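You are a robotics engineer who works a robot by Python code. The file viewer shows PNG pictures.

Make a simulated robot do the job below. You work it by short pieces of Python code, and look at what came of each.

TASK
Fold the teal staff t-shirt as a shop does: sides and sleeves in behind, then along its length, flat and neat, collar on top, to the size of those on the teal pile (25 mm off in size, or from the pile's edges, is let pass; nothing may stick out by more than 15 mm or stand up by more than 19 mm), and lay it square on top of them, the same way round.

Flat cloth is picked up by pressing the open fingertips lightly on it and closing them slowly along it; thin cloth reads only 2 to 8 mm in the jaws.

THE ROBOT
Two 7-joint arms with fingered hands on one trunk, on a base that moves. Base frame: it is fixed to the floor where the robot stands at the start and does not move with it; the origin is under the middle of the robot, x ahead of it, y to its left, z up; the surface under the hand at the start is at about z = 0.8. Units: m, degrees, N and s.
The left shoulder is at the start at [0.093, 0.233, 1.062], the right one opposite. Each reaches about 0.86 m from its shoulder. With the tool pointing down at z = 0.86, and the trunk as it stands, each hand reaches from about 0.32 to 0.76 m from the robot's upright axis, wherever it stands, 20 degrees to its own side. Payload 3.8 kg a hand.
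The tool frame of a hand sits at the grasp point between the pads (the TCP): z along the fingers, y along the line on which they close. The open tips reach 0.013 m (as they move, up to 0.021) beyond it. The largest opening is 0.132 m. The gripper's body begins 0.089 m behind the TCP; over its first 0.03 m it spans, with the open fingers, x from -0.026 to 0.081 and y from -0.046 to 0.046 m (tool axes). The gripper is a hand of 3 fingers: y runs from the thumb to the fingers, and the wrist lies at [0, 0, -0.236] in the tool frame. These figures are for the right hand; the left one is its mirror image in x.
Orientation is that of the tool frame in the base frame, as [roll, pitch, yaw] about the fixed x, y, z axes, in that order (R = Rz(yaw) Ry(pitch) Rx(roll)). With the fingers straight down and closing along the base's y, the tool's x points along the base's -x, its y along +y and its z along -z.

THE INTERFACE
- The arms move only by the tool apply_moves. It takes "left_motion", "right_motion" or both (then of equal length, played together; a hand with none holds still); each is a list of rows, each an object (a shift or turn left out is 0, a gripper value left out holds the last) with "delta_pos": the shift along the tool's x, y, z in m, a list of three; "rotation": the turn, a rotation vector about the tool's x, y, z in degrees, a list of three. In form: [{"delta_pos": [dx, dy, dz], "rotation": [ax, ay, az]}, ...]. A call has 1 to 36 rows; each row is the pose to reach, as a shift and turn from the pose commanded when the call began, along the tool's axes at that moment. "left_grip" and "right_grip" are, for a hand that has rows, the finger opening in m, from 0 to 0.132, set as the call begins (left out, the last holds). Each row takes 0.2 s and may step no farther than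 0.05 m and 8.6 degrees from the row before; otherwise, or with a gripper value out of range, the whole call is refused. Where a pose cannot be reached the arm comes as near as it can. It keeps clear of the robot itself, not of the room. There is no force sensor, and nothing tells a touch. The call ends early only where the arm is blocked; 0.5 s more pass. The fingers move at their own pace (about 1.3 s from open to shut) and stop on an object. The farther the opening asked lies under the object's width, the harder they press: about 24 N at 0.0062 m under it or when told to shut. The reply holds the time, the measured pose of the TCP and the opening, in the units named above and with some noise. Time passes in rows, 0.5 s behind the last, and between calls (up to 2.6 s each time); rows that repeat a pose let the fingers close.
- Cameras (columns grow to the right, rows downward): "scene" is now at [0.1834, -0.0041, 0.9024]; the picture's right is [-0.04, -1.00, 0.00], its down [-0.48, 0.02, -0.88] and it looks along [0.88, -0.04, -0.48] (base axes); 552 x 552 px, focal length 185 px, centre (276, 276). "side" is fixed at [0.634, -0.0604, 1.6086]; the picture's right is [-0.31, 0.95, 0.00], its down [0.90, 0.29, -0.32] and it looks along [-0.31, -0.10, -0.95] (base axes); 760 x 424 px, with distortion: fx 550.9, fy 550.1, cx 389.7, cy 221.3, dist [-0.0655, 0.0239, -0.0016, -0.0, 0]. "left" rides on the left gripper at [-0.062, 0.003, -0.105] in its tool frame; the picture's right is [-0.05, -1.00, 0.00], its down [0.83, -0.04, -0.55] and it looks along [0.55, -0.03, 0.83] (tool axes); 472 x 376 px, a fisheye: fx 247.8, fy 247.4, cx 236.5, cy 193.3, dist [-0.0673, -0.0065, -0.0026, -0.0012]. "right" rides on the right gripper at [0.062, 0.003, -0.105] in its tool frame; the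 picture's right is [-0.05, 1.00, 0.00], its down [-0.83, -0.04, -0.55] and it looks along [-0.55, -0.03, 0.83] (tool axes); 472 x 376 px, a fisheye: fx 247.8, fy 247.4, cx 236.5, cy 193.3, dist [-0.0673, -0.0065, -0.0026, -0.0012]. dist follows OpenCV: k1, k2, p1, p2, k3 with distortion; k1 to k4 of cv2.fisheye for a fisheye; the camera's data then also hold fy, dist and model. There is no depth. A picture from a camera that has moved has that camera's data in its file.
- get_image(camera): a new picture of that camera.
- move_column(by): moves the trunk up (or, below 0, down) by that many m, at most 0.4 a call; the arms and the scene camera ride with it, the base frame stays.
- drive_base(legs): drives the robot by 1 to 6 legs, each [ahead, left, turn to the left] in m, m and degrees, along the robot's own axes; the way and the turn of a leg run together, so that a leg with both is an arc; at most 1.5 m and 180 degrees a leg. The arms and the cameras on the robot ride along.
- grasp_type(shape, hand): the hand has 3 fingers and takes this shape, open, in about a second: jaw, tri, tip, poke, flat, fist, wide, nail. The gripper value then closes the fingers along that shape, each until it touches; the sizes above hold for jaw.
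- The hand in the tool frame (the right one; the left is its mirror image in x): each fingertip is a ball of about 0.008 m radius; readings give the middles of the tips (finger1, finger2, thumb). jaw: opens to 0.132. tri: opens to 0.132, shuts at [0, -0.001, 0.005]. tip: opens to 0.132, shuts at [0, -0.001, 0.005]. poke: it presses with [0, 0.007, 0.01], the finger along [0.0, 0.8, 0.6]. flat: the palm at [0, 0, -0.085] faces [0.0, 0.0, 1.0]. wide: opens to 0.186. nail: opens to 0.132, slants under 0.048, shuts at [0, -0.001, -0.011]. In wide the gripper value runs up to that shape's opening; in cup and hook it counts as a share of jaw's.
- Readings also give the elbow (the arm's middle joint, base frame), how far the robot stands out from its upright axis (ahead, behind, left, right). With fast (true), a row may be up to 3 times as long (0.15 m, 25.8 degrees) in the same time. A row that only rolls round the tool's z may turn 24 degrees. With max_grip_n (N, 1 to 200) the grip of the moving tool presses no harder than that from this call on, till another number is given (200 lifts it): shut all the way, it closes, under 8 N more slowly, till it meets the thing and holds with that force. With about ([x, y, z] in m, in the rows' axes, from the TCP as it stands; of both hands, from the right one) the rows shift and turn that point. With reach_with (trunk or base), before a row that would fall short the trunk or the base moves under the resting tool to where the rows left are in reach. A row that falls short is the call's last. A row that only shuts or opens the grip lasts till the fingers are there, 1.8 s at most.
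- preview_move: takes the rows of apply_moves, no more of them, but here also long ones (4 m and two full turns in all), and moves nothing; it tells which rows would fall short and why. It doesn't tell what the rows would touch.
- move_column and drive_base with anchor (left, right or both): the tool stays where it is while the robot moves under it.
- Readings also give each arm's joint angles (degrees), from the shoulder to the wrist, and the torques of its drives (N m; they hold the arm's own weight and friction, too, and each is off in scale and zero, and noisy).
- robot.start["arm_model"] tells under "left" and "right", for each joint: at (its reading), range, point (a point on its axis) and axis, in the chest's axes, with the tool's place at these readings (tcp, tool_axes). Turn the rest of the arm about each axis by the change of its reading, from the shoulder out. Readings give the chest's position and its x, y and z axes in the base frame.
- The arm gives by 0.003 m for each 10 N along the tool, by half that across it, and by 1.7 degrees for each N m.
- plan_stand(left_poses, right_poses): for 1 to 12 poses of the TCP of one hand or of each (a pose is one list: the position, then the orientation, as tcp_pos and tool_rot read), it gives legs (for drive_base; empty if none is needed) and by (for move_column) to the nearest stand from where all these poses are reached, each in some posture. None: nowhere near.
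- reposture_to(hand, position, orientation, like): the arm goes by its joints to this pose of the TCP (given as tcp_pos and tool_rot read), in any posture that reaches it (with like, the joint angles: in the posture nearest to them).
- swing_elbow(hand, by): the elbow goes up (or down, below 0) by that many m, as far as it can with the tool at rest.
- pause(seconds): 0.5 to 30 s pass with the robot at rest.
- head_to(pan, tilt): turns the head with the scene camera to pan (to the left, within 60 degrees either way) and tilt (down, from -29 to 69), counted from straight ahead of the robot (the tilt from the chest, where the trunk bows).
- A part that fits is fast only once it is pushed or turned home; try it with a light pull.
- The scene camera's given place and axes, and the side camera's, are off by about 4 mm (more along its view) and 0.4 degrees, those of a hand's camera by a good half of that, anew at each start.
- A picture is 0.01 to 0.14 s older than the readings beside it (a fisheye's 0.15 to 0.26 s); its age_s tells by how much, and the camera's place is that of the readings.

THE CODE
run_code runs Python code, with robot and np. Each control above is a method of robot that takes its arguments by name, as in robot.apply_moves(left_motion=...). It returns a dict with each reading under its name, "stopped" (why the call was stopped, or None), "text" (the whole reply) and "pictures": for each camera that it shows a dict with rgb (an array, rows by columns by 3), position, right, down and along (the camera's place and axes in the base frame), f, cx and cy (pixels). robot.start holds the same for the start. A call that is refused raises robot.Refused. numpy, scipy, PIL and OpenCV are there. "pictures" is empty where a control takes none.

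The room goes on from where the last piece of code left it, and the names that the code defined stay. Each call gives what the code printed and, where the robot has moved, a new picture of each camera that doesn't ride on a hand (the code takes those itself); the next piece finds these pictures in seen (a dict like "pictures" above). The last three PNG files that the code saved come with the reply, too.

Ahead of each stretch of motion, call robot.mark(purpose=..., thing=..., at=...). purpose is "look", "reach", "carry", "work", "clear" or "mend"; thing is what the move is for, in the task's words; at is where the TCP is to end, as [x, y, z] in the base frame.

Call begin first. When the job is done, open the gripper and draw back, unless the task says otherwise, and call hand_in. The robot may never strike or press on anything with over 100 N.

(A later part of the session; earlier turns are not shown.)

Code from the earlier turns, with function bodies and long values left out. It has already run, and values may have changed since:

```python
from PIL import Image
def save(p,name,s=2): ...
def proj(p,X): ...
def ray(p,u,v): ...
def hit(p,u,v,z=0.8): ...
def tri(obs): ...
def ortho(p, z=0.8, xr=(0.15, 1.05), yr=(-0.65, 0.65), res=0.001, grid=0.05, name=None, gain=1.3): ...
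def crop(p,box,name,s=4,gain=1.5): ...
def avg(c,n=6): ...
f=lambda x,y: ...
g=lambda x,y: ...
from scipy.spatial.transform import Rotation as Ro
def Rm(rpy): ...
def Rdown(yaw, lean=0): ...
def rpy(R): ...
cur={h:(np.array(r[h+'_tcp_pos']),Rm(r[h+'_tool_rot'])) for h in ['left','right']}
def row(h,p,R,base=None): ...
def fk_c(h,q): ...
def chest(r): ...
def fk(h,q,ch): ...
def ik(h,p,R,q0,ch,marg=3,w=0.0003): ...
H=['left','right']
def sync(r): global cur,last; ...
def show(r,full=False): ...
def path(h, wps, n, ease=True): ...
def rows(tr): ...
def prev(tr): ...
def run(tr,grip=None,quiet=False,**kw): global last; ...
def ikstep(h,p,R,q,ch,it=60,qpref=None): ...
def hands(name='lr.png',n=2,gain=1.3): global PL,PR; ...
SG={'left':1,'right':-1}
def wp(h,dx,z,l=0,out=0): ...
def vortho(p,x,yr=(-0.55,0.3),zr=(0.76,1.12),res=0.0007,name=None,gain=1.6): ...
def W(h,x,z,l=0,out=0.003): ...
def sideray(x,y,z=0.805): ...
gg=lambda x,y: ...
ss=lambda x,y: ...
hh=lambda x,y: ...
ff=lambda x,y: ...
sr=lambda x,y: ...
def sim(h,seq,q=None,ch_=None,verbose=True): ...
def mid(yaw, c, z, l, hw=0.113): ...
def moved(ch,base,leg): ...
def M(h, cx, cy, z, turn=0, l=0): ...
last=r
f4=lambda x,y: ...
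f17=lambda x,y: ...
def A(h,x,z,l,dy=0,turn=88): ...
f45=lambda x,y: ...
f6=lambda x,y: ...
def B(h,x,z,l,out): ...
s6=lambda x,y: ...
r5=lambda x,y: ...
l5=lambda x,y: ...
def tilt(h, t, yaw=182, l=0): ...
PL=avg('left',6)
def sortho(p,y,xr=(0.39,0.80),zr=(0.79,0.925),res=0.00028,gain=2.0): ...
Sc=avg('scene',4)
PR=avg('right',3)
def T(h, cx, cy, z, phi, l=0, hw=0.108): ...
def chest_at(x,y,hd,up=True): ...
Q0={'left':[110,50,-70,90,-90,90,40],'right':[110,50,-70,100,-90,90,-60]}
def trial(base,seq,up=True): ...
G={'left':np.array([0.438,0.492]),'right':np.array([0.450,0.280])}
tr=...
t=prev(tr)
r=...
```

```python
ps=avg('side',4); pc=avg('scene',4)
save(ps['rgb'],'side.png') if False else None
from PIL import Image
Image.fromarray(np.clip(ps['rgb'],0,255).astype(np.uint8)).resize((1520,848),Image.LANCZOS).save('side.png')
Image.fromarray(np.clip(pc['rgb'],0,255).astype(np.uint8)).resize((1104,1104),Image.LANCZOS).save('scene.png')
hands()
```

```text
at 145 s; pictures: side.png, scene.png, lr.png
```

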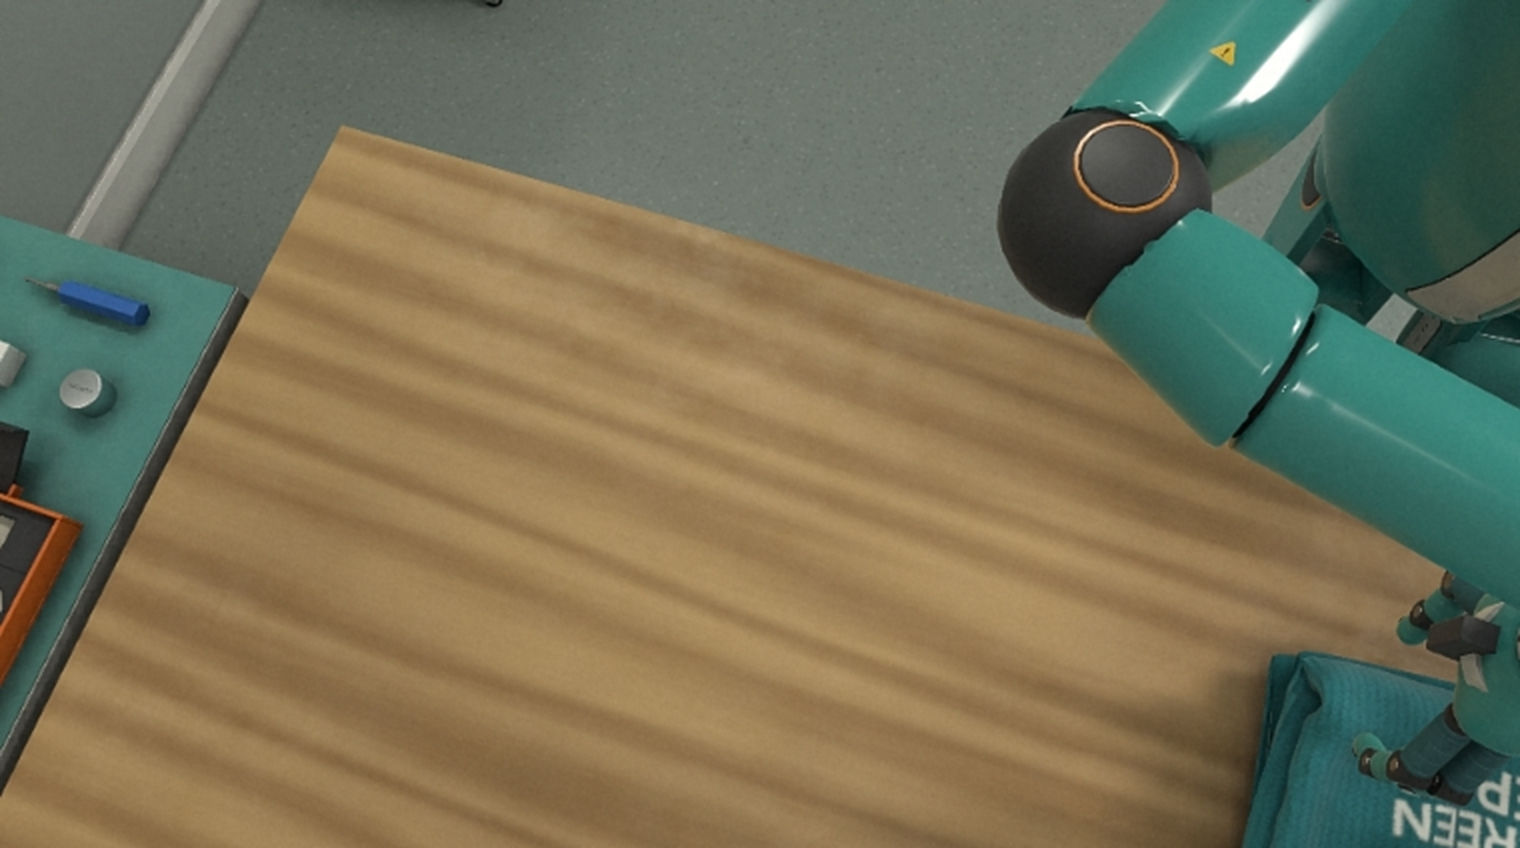

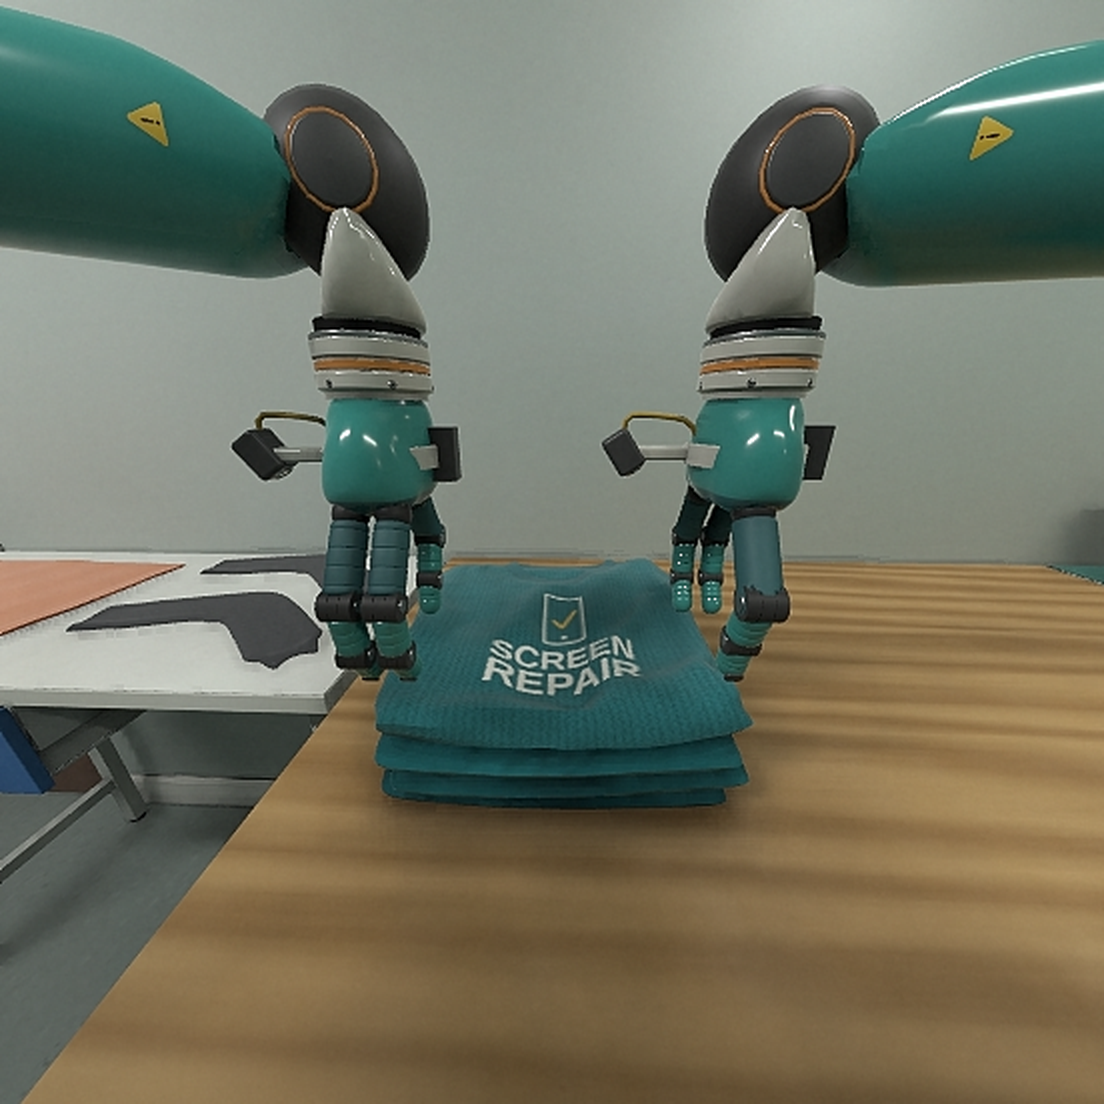

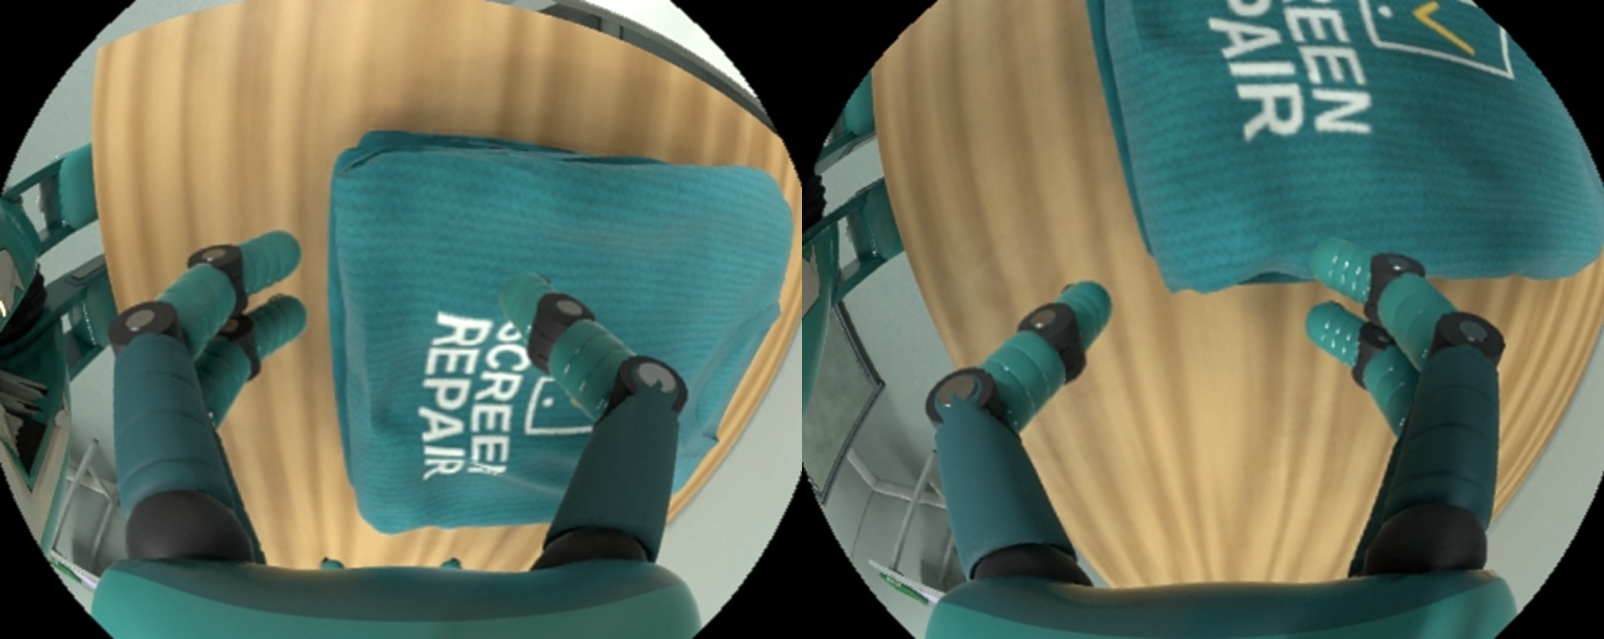

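```python
print(cur)
robot.mark(purpose='mend',thing='teal staff t-shirt (take it off the pile by its fold)',at=[0.436,0.492,0.880])
tr={'left':path('left',[((0.436,0.492,0.880),Rdown(182))],6),'right':path('right',[((0.450,0.280,0.879),Rdown(357))],6)}
r=run(tr)
hands()
P0=(PL,PR)
```

```text
{'left': (array([0.438, 0.492, 0.945]), array([[ 0.035, -0.999,  0.   ],
       [-0.999, -0.035, -0.   ],
       [ 0.   , -0.   , -1.   ]])), 'right': (array([0.45 , 0.28 , 0.945]), array([[ 0.052,  0.999,  0.   ],
       [ 0.999, -0.052,  0.   ],
       [ 0.   ,  0.   , -1.   ]]))}
t 147.3 stopped None base [0.0195, 0.3795, 1.9] chest [0.0021, 0.379, 1.1836]
  left [0.4372, 0.4912, 0.8812] [-179.6, -0.1, -87.8] w 0.0619 err [ 1.2 -0.8  1.2]
     q [80.7, 46.0, -76.2, 104.5, -98.0, 82.4, 75.3] tq [13.6, 5.07, 4.46, 1.77, 0.11, 0.01, -0.01] tips [[-0.0118, 0.0383, 0.0047], [0.0122, 0.0392, 0.0052], [0.0001, -0.0404, 0.0037]]
  right [0.4495, 0.28, 0.8806] [179.8, 0.0, 86.9] w 0.0615 err [-0.5  0.   1.6]
     q [75.8, 47.3, -70.5, 104.5, -100.2, 86.3, -102.8] tq [12.03, 4.73, 7.81, 0.36, 0.1, 0.08, -0.06] tips [[0.0124, 0.0394, 0.0058], [-0.0118, 0.0395, 0.0048], [-0.0002, -0.0409, 0.0043]]
at 147 s; pictures: scene, side, lr.png
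```

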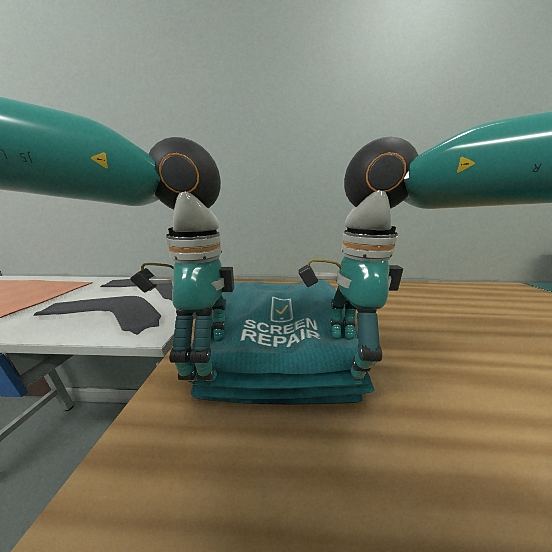

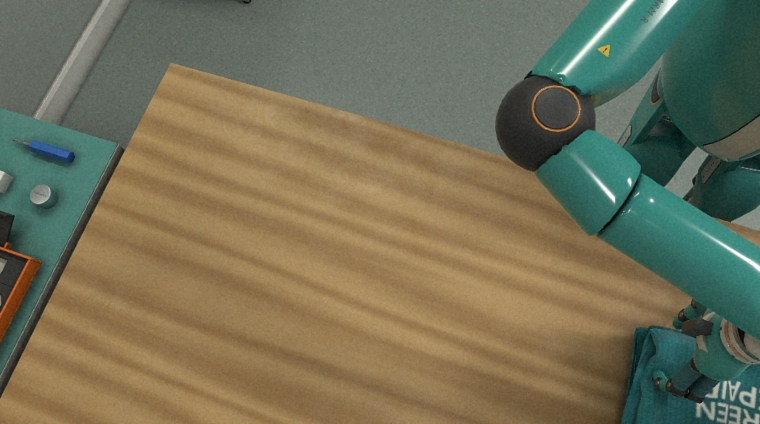

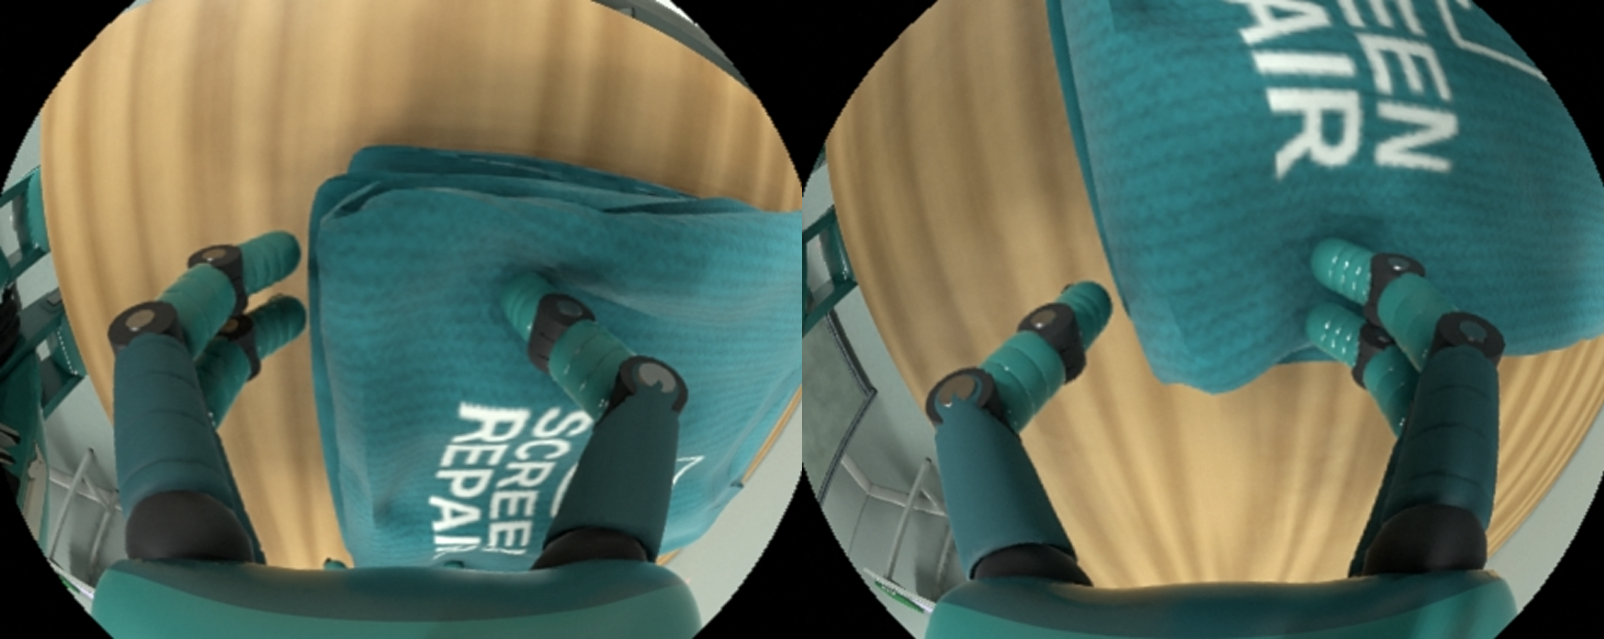

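```python
tr={h:path(h,[(cur[h][0]+[-0.022,-0.0007,0],cur[h][1])],8,ease=False) for h in H}
tr={h:tr[h]+[tr[h][-1]]*3 for h in H}
r=run(tr,grip=0,max_grip_n=7.5)
hands()
crop(avg('scene',4),(160,250,420,420),'c.png',5,1.4)
```

```text
t 150.0 stopped None base [0.0195, 0.3795, 1.9] chest [0.0023, 0.3789, 1.1836]
  left [0.4156, 0.4913, 0.8812] [-179.7, -0.1, -87.8] w 0.0083 err [1.6 0.  1.2]
     q [80.1, 47.2, -76.3, 109.4, -98.7, 82.7, 79.0] tq [12.42, 4.57, 4.07, 1.73, 0.22, 0.22, -0.05] tips [[-0.0117, 0.0055, 0.0059], [0.0122, 0.0019, 0.0064], [0.0004, -0.0252, 0.0054]]
  right [0.4281, 0.279, 0.881] [179.8, 0.0, 87.0] w 0.0031 err [ 0.1 -0.3  2. ]
     q [75.1, 48.6, -70.5, 109.5, -100.8, 86.6, -99.2] tq [10.76, 4.36, 6.29, 0.78, 0.58, 0.27, -0.03] tips [[0.0118, 0.0155, 0.0065], [-0.0123, 0.016, 0.0058], [0.0002, -0.0094, 0.0049]]
at 151 s; pictures: scene, side, lr.png, c.png
```

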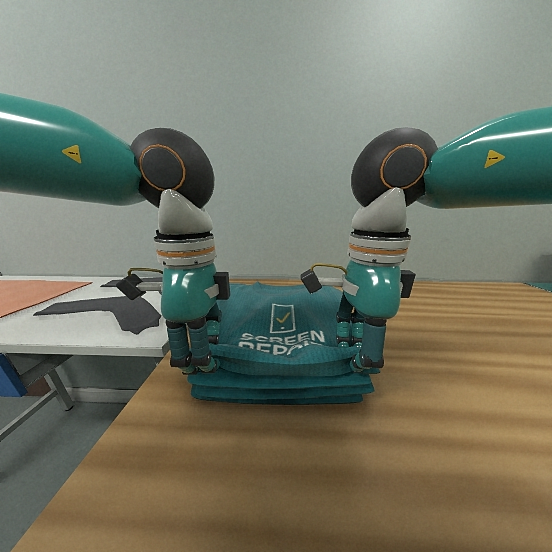

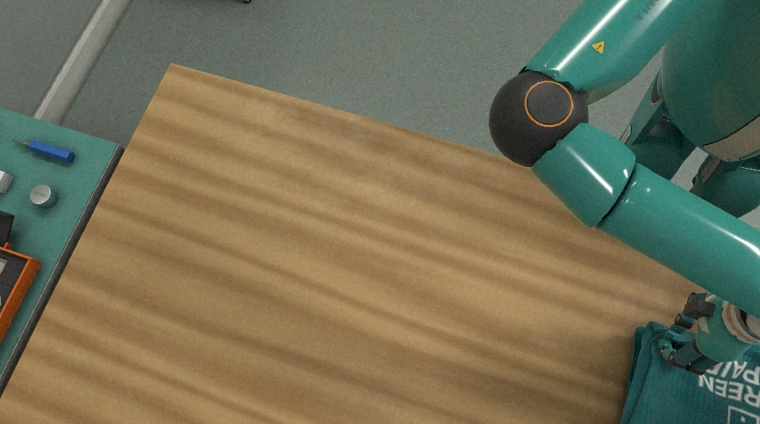

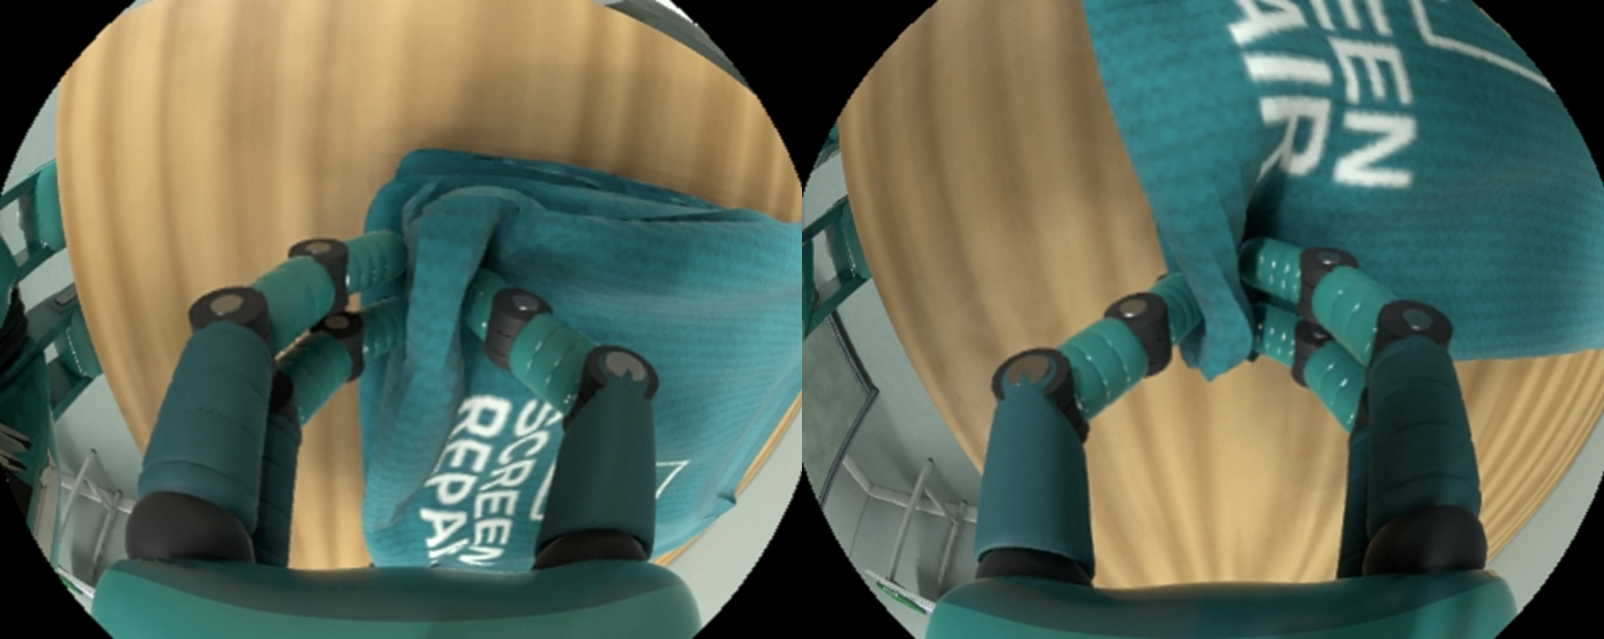

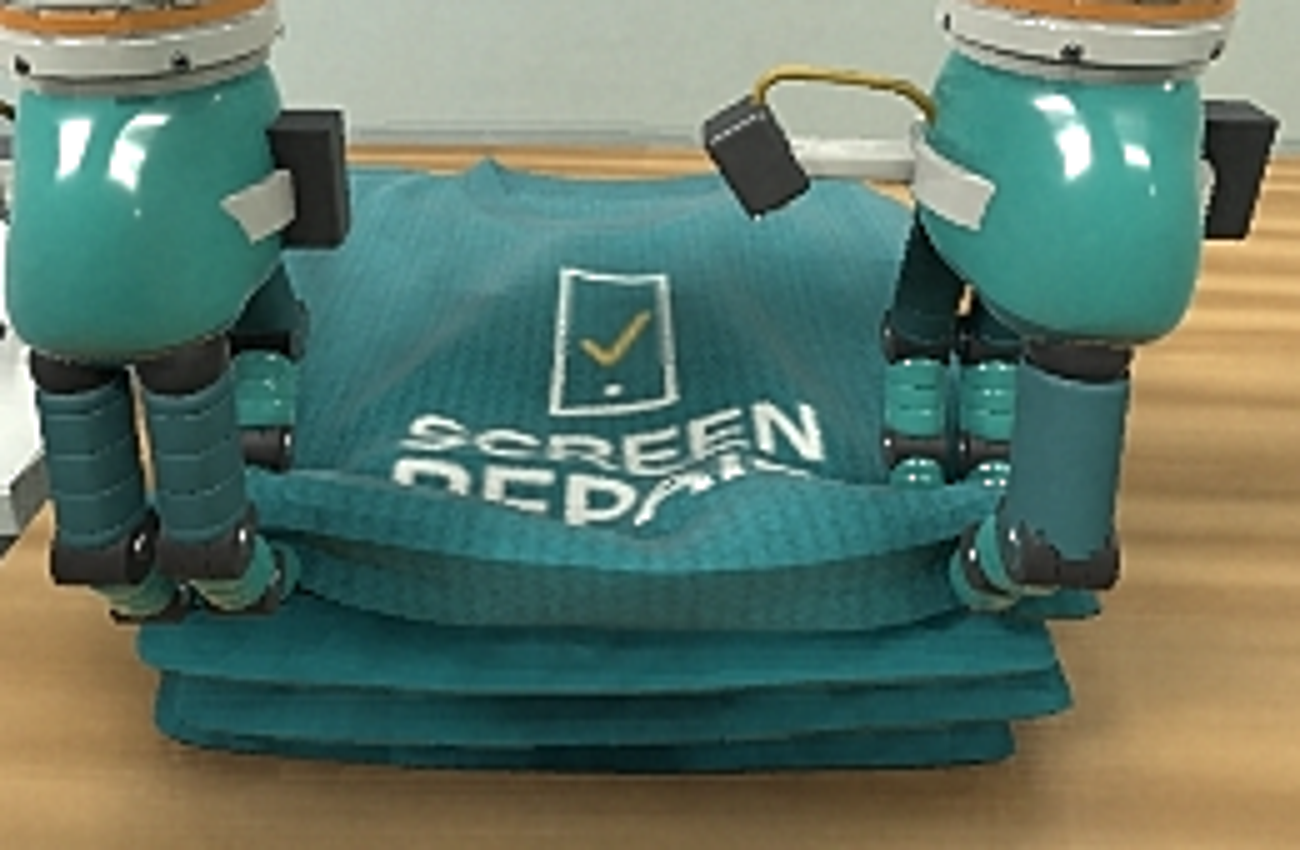

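```python
HW=0.107
robot.mark(purpose='mend',thing='teal staff t-shirt (lift it off the pile)',at=[0.55,0.503,1.24])
seq=[(0.428,0.386,0.94,93,0),(0.47,0.388,1.07,92,8),(0.55,0.392,1.245,92,30)]
tr={h:[cur[h]]*2+path(h,[T(h,*s,hw=HW) for s in seq],16) for h in H}
t=prev(tr)
if 'every row' in t:
    r=run(tr,grip=0,max_grip_n=200)
    hands()
    crop(avg('scene',4),(110,0,450,420),'c.png',3,1.3)
```

```text
every row is in reach
t 154.7 stopped None base [0.0195, 0.3795, 1.9] chest [0.0025, 0.3788, 1.1837]
  left [0.5474, 0.4984, 1.2452] [-150.0, 0.0, -88.1] w 0.0067 err [ 1.1 -0.5  0.2]
     q [112.7, 51.4, -62.1, 90.6, -94.5, 97.9, 63.5] tq [14.74, 5.26, 5.32, -1.14, -0.63, -0.13, -0.05] tips [[-0.0117, -0.0002, 0.0025], [0.0115, -0.0023, 0.0042], [0.0, -0.02, 0.0035]]
  right [0.5545, 0.2848, 1.246] [150.2, 0.0, 91.8] w 0.0033 err [ 0.8 -0.3  1. ]
     q [109.1, 51.7, -56.7, 91.4, -97.0, 101.4, -117.5] tq [13.53, 4.58, 8.05, -1.01, -0.41, -0.03, 0.0] tips [[0.0125, 0.0135, 0.0059], [-0.0111, 0.0137, 0.0062], [-0.0001, -0.0062, 0.0029]]
at 155 s; pictures: scene, side, lr.png, c.png
```

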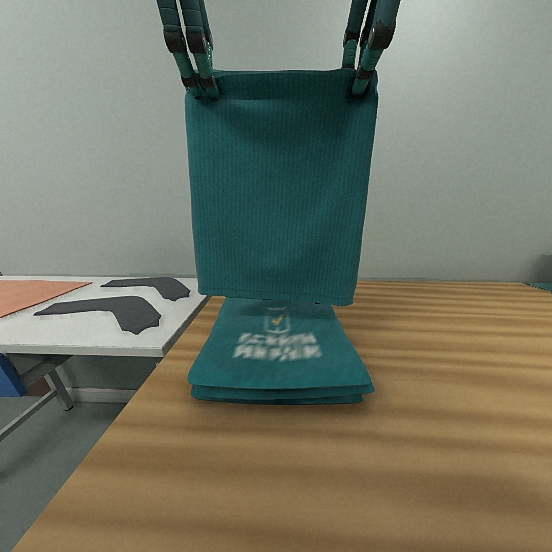

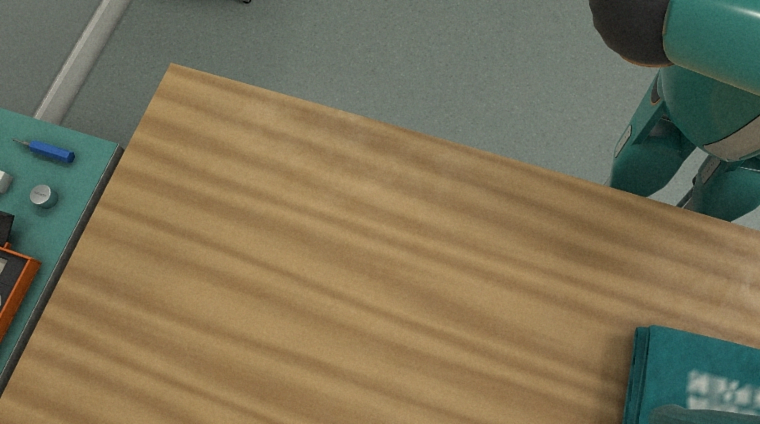

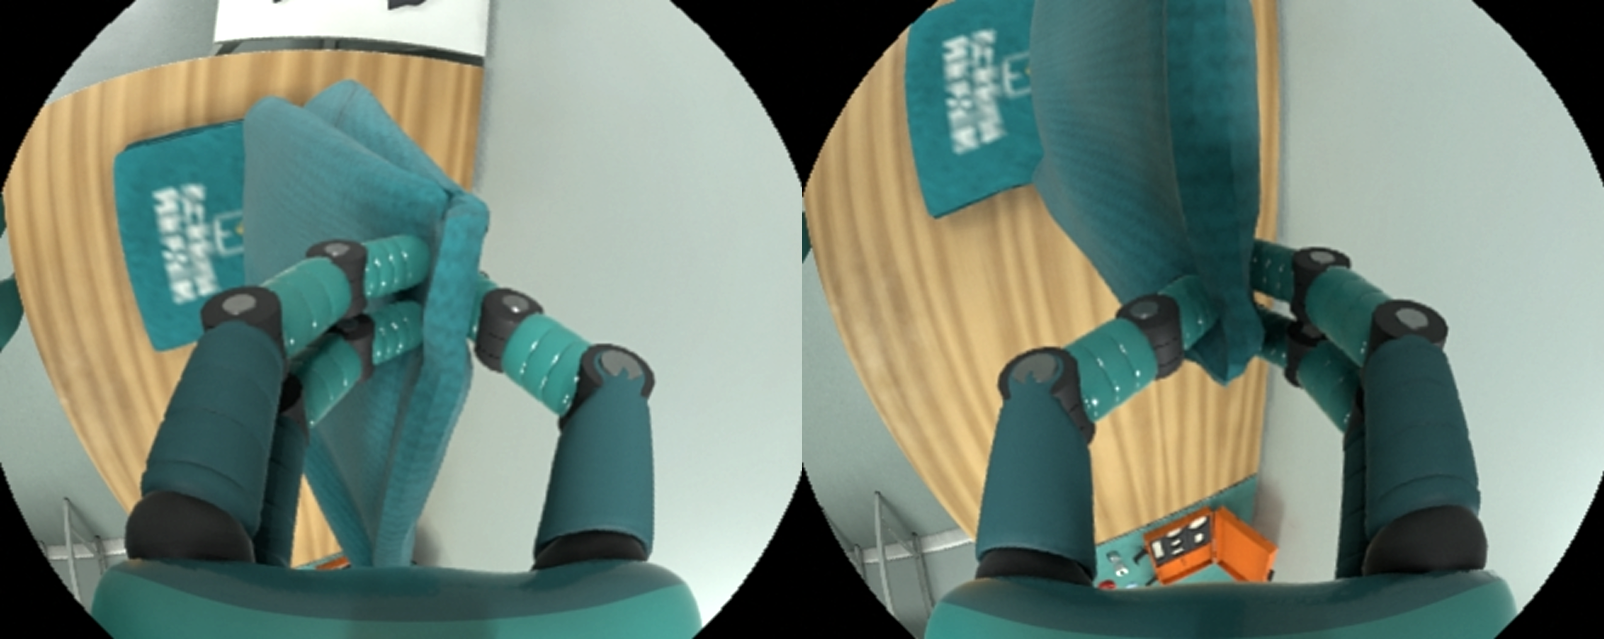

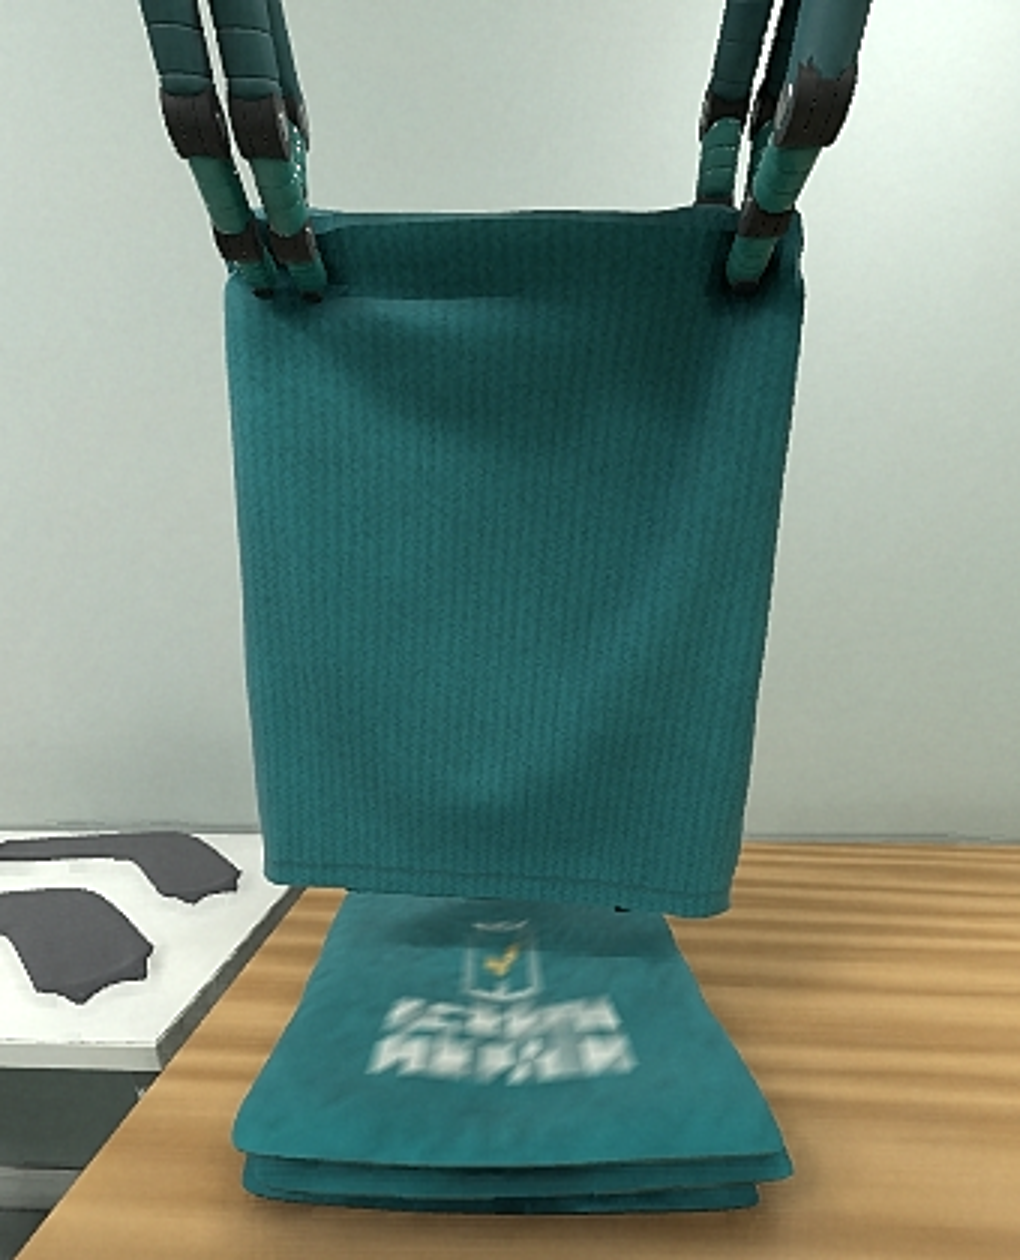

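```python
pc=avg('scene',4)
print(pc['position'],pc['along'])
crop(PL,(100,20,320,200),'a.png',5,1.3)
crop(pc,(170,230,390,340),'c.png',6,1.6)
```

```text
[0.223 0.387 1.085] [ 0.939  0.034 -0.342]
at 157 s; pictures: a.png, c.png
```

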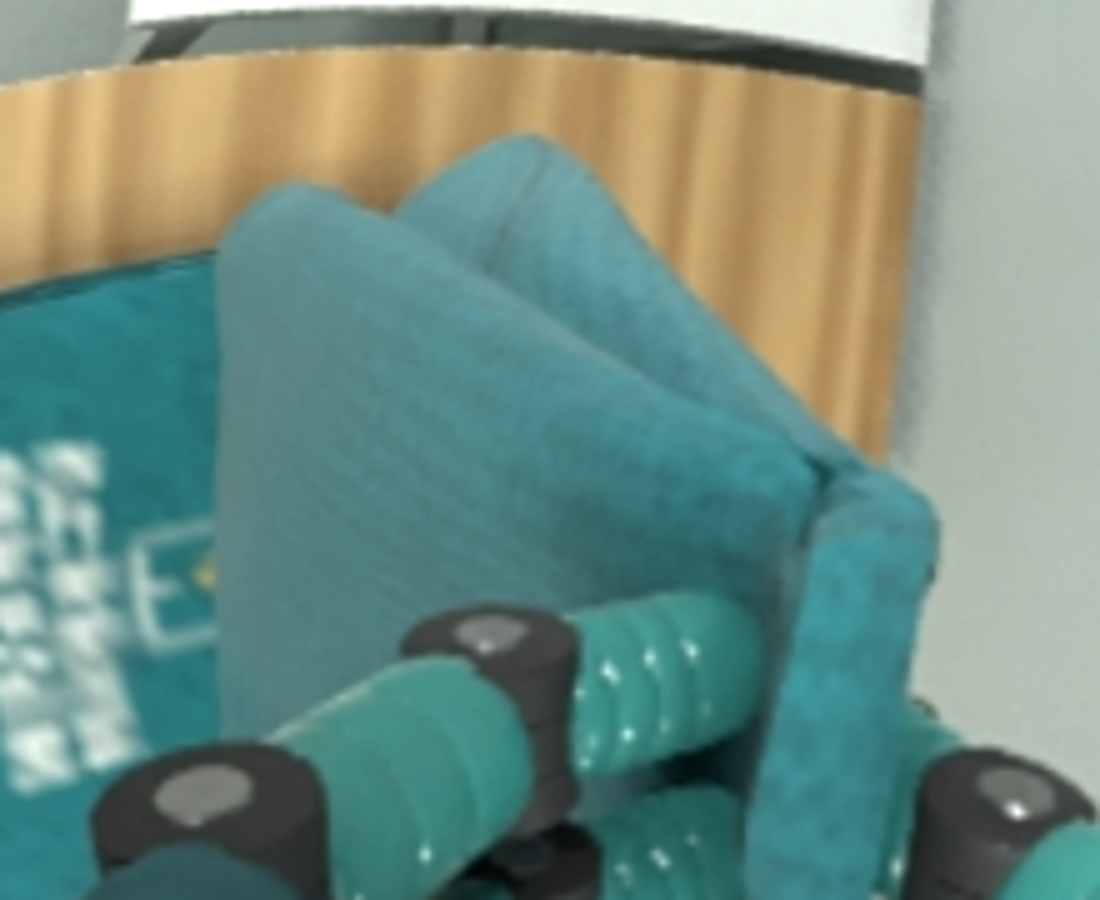

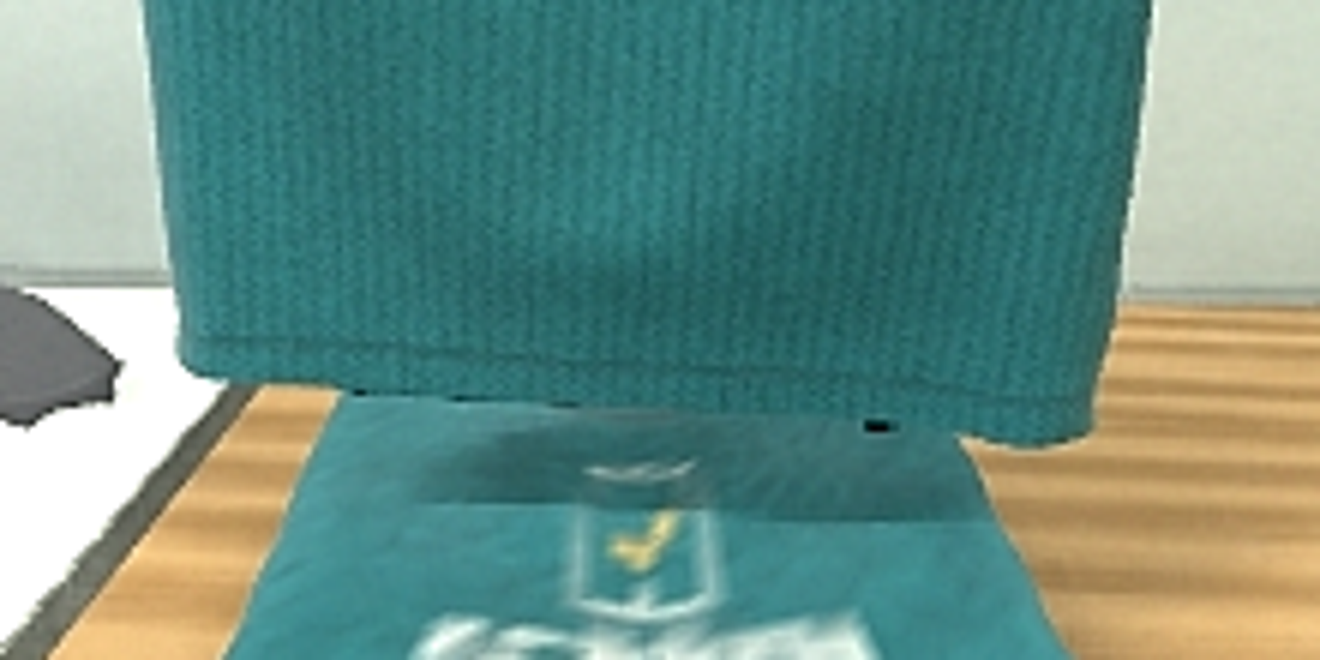

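```python
print(tri([(pc,170+182/6,230+365/6),(PL,100+295/5,20+185/5)]))
for uv in [(170+182/6,230+365/6),(170+1090/6,230+430/6),(170+640/6,230+408/6)]:
    d=ray(pc,*uv); 
    for x in (0.52,0.55,0.58):
        t=(x-pc['position'][0])/d[0]; print(uv,(pc['position']+t*d).round(3))
for z in (0.9,0.93,0.96): print(hit(PL,100+530/5,20+135/5,z))
```

```text
(array([0.58 , 0.558, 0.92 ]), [0.004, 0.004])
(200.33333333333334, 290.8333333333333) [0.52  0.533 0.947]
(200.33333333333334, 290.8333333333333) [0.55  0.548 0.933]
(200.33333333333334, 290.8333333333333) [0.58  0.563 0.919]
(351.66666666666663, 301.6666666666667) [0.52  0.264 0.93 ]
(351.66666666666663, 301.6666666666667) [0.55  0.251 0.915]
(351.66666666666663, 301.6666666666667) [0.58  0.239 0.899]
(276.6666666666667, 298.0) [0.52  0.397 0.935]
(276.6666666666667, 298.0) [0.55  0.397 0.92 ]
(276.6666666666667, 298.0) [0.58  0.398 0.905]
[0.675 0.573 0.9  ]
[0.662 0.572 0.93 ]
[0.649 0.571 0.96 ]
at 157 s; pictures: none, as the robot has not moved
```

```python
print(last['text'])
def to_base(b0,b1,p,R):
    # pose given for the robot standing at b1 -> the same pose relative to the robot, standing at b0
    A=Ro.from_euler('z',b0[2]-b1[2],degrees=True).as_matrix()
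    return A@(np.array(p)-[b1[0],b1[1],0])+[b0[0],b0[1],0], A@R
b0=last['robot x, y, heading']
def check(b1,seq,n=30,hw=HW):
    tr={h:path(h,[to_base(b0,b1,*T(h,*s,hw=hw)) for s in seq],n) for h in H}
    return prev(tr)
for b1 in [(0.05,0.0,-12),(0.05,0.03,-12)]:
    print(b1)
    check(b1,[(0.52,0.04,1.24,35,20),(0.48,0.15,1.22,0,0),(0.48,0.15,1.13,0,0),(0.48,0.0,1.0,0,0),(0.48,-0.17,0.85,0,12)],36)
```

```text
time: 154.7
left_tcp_pos: [0.5474, 0.4984, 1.2452]
left_tool_rot: [-150.0, 0.0, -88.1]
left_grip_width: 0.0067
left_shape: jaw
left_fingertips: [[-0.0117, -0.0002, 0.0025], [0.0115, -0.0023, 0.0042], [0.0, -0.02, 0.0035]]
left_joint angles: [112.7, 51.4, -62.1, 90.6, -94.5, 97.9, 63.5]
left_joint torques: [14.74, 5.26, 5.32, -1.14, -0.63, -0.13, -0.05]
left_elbow: [0.3029, 0.741, 1.338]
right_tcp_pos: [0.5545, 0.2848, 1.246]
right_tool_rot: [150.2, 0.0, 91.8]
right_grip_width: 0.0033
right_shape: jaw
right_fingertips: [[0.0125, 0.0135, 0.0059], [-0.0111, 0.0137, 0.0062], [-0.0001, -0.0062, 0.0029]]
right_joint angles: [109.1, 51.7, -56.7, 91.4, -97.0, 101.4, -117.5]
right_joint torques: [13.53, 4.58, 8.05, -1.01, -0.41, -0.03, 0.0]
right_elbow: [0.3321, 0.0319, 1.3229]
left joints allow a turn about the tool's z of: [230.0, -110.0]
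right joints allow a turn about the tool's z of: [290.0, -50.0]
trunk travel left (down, up): [-0.482, 0.0]
robot x, y, heading: [0.0195, 0.3795, 1.9]
stands out: [0.57, 0.28, 0.42, 0.43]
chest position: [0.0025, 0.3788, 1.1837]
chest axes: [[0.9923, 0.0359, -0.1187], [-0.0361, 0.9993, 0.0001], [0.1186, 0.0042, 0.9929]]
head pan, tilt: [0.0, 20.0]
(0.05, 0.0, -12)
every row is in reach
(0.05, 0.03, -12)
every row is in reach
at 157 s; pictures: scene, side
```

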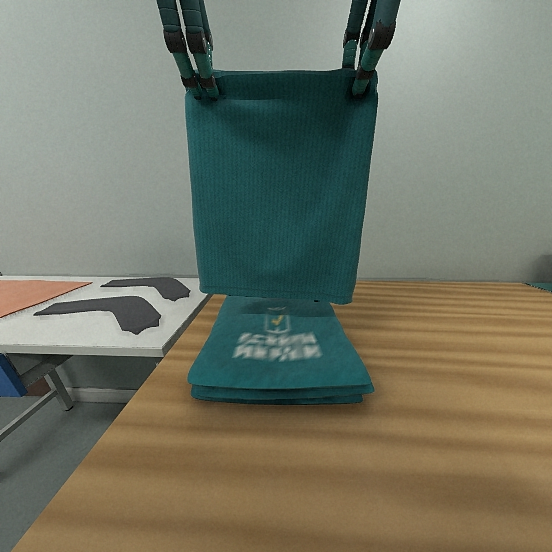

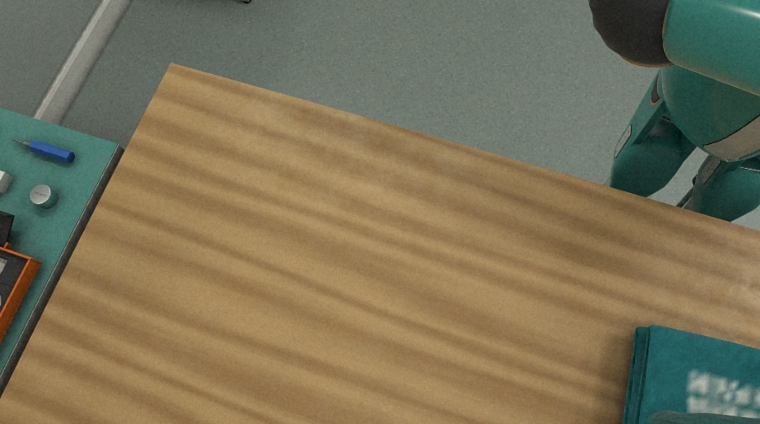

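```python
def leg(b0,b1):
    turn=b1[2]-b0[2]; a=-np.radians(b0[2]+turn/2); d=np.array(b1[:2])-np.array(b0[:2])
    return [float(np.cos(a)*d[0]-np.sin(a)*d[1]),float(np.sin(a)*d[0]+np.cos(a)*d[1]),float(turn)]
b1=(0.05,0.0,-12)
robot.mark(purpose='mend',thing='teal staff t-shirt (carry it to the table)',at=[0.587,0.15,1.23])
seq=[(0.53,0.04,1.245,35,18),(0.48,0.15,1.235,0,0)]
tr={h:path(h,[to_base(b0,b1,*T(h,*s,hw=HW)) for s in seq],20) for h in H}
t=prev(tr)
if 'every row' in t:
    r=run(tr)
    if not r['stopped']:
        r=robot.drive_base(legs=[leg(b0,b1)]); sync(r); show(r)
    hands()
```

```text
every row is in reach
t 161.9 stopped None base [0.0195, 0.3795, 1.9] chest [0.0033, 0.3791, 1.1833]
  left [0.5063, 0.6547, 1.2354] [-179.9, 0.2, -166.0] w 0.0066 err [1.6 0.6 0.4]
     q [120.7, 63.3, -83.4, 70.6, -65.7, 108.3, -42.2] tq [14.06, 2.15, 4.57, -1.33, -0.06, 0.01, -0.09] tips [[-0.0124, 0.0009, 0.0046], [0.0116, -0.0002, 0.0053], [0.0005, -0.0188, 0.0031]]
  right [0.2985, 0.6037, 1.236] [179.9, 0.1, 13.6] w 0.003 err [1.5 1.  1. ]
     q [145.9, 6.6, -82.1, 53.5, -43.6, 97.1, -21.4] tq [9.04, 11.31, 4.77, -2.95, 0.07, 0.11, -0.04] tips [[0.0118, 0.0133, 0.006], [-0.0118, 0.0128, 0.0047], [-0.0001, -0.0062, 0.0029]]
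t 166.2 stopped None base [0.0538, -0.0007, -11.9] chest [0.036, 0.0007, 1.1833]
  left [0.5909, 0.1459, 1.2361] [-179.9, 0.2, -179.9] w 0.0066 err [0. 0. 0.]
     q [120.7, 63.2, -83.4, 70.3, -65.7, 108.4, -42.2] tq [15.06, 3.3, 4.28, -1.48, -0.1, 0.03, -0.13] tips [[-0.0124, 0.0009, 0.0046], [0.0115, -0.0008, 0.005], [0.0005, -0.0188, 0.0031]]
  right [0.3767, 0.147, 1.2361] [180.0, 0.1, -0.4] w 0.0029 err [0. 0. 0.]
     q [145.9, 6.6, -82.1, 53.5, -43.6, 97.1, -21.5] tq [9.43, 10.92, 4.65, -2.82, 0.1, 0.12, 0.0] tips [[0.0118, 0.0133, 0.006], [-0.0118, 0.0128, 0.0047], [-0.0001, -0.0062, 0.0029]]
at 166 s; pictures: scene, side, lr.png
```

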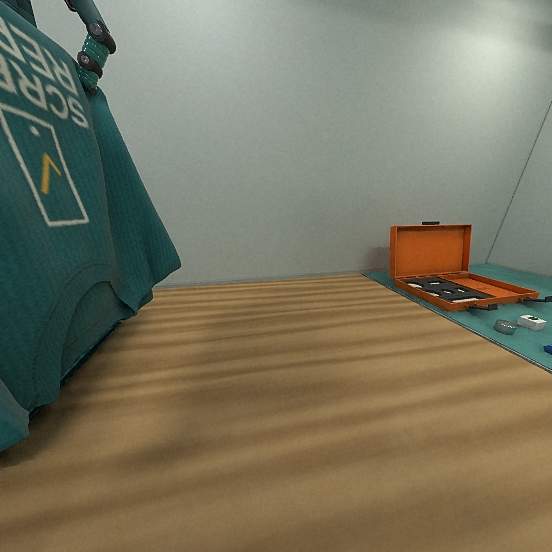

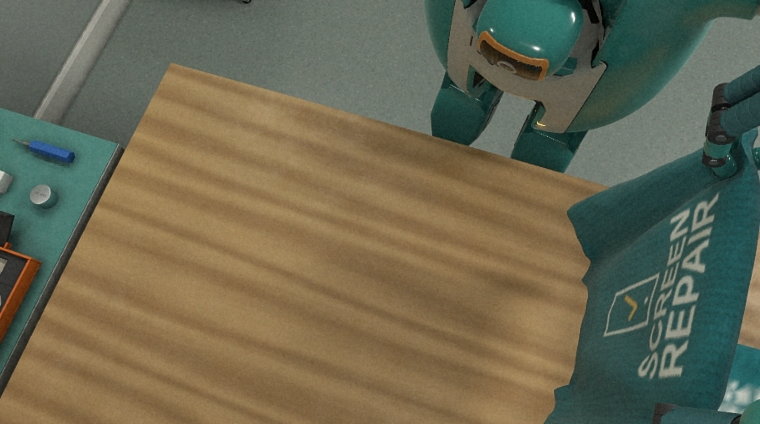

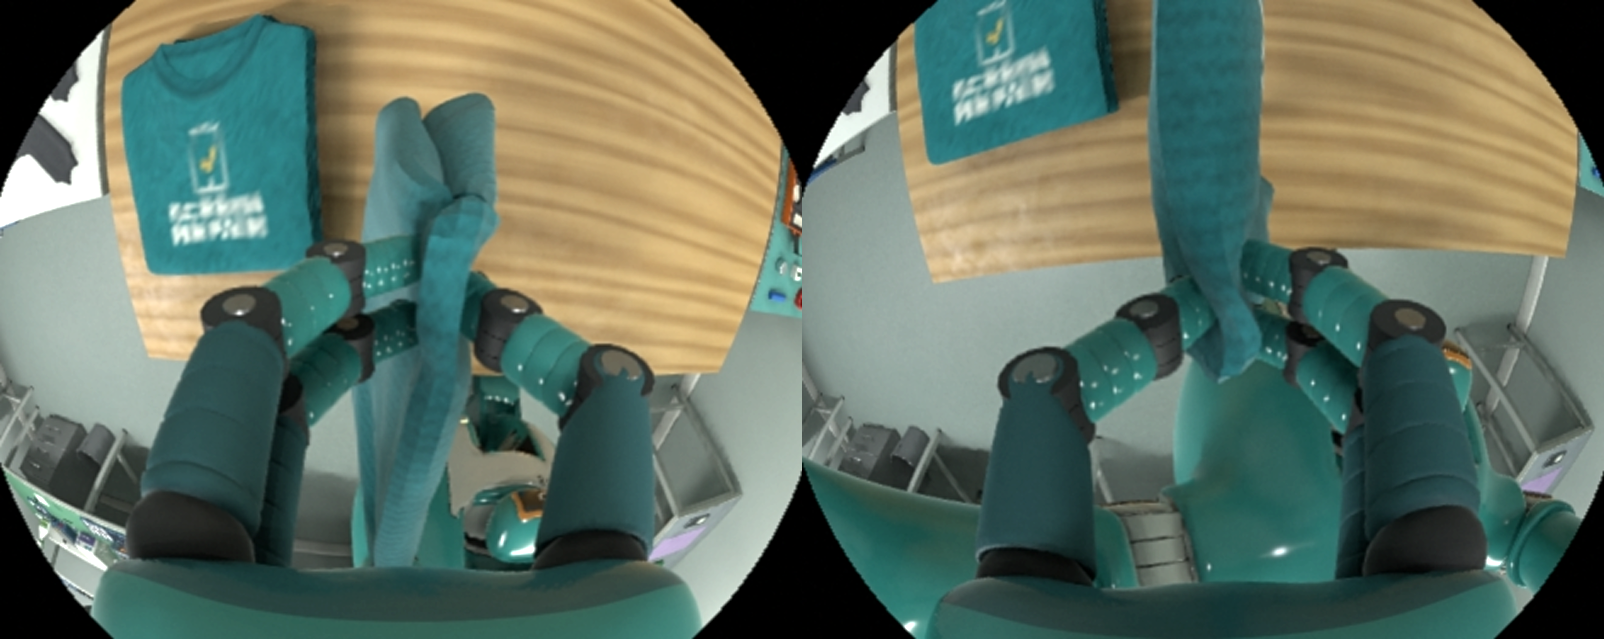

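```python
pc=avg('scene',3); ps=avg('side',3)
print('far shoulder',tri([(pc,181,265),(PL,488/1.7,97/1.7)]))
print('far neck',tri([(pc,137,314),(ps,555,391)]))
print('near neck',tri([(pc,55,401),(ps,584,281)]))
print('near shoulder',tri([(pc,5,447),(ps,568,212)]))
for z in (0.89,0.91): print('hem far',hit(PL,400/1.7,98/1.7,z))
```

```text
far shoulder (array([0.652, 0.074, 0.974]), [0.0014, 0.0014])
far neck (array([0.557, 0.125, 0.921]), [0.0001, 0.0001])
near neck (array([0.412, 0.131, 0.917]), [0.0005, 0.0005])
near shoulder (array([0.343, 0.084, 0.962]), [0.0024, 0.0024])
hem far [0.641 0.15  0.89 ]
hem far [0.641 0.15  0.91 ]
at 168 s; pictures: none, as the robot has not moved
```

```python
CX=0.482
robot.mark(purpose='mend',thing='teal staff t-shirt (lay it on the table)',at=[CX+HW,-0.195,0.848])
seq=[(CX,0.14,1.135,0,0),(CX,0.07,1.085,0,0),(CX,-0.06,0.98,0,3),(CX,-0.16,0.885,0,6),(CX,-0.195,0.848,0,6)]
tr={h:path(h,[T(h,*s,hw=HW) for s in seq],24) for h in H}
t=prev(tr)
if 'every row' in t:
    r=run(tr)
    hands()
    ps=avg('side',3); ortho(ps,0.81,(0.2,0.8),(-0.6,0.35),0.0008,name='o.png')
```

```text
every row is in reach
t 173.6 stopped None base [0.0537, -0.0008, -11.9] chest [0.0362, 0.001, 1.1831]
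  left [0.5887, -0.1945, 0.8496] [-173.8, 0.0, 180.0] w 0.0066 err [-0.3  0.5  1.6]
     q [93.9, 2.0, -88.6, 26.8, -76.9, 71.6, -36.7] tq [18.48, 5.64, 1.89, -0.31, 0.08, 0.0, -0.08] tips [[-0.0124, 0.0009, 0.0046], [0.0122, -0.0019, 0.0042], [-0.0002, -0.0208, 0.004]]
  right [0.3753, -0.1956, 0.8493] [173.8, 0.0, -0.1] w 0.003 err [ 0.3 -0.6  1.3]
     q [112.6, 40.8, -121.9, 117.4, -90.1, 50.1, -9.1] tq [12.1, 4.32, 5.53, -0.56, 0.09, 0.35, -0.06] tips [[0.0118, 0.0133, 0.006], [-0.0118, 0.0128, 0.0047], [-0.0001, -0.0062, 0.0029]]
at 174 s; pictures: scene, side, lr.png, o.png
```

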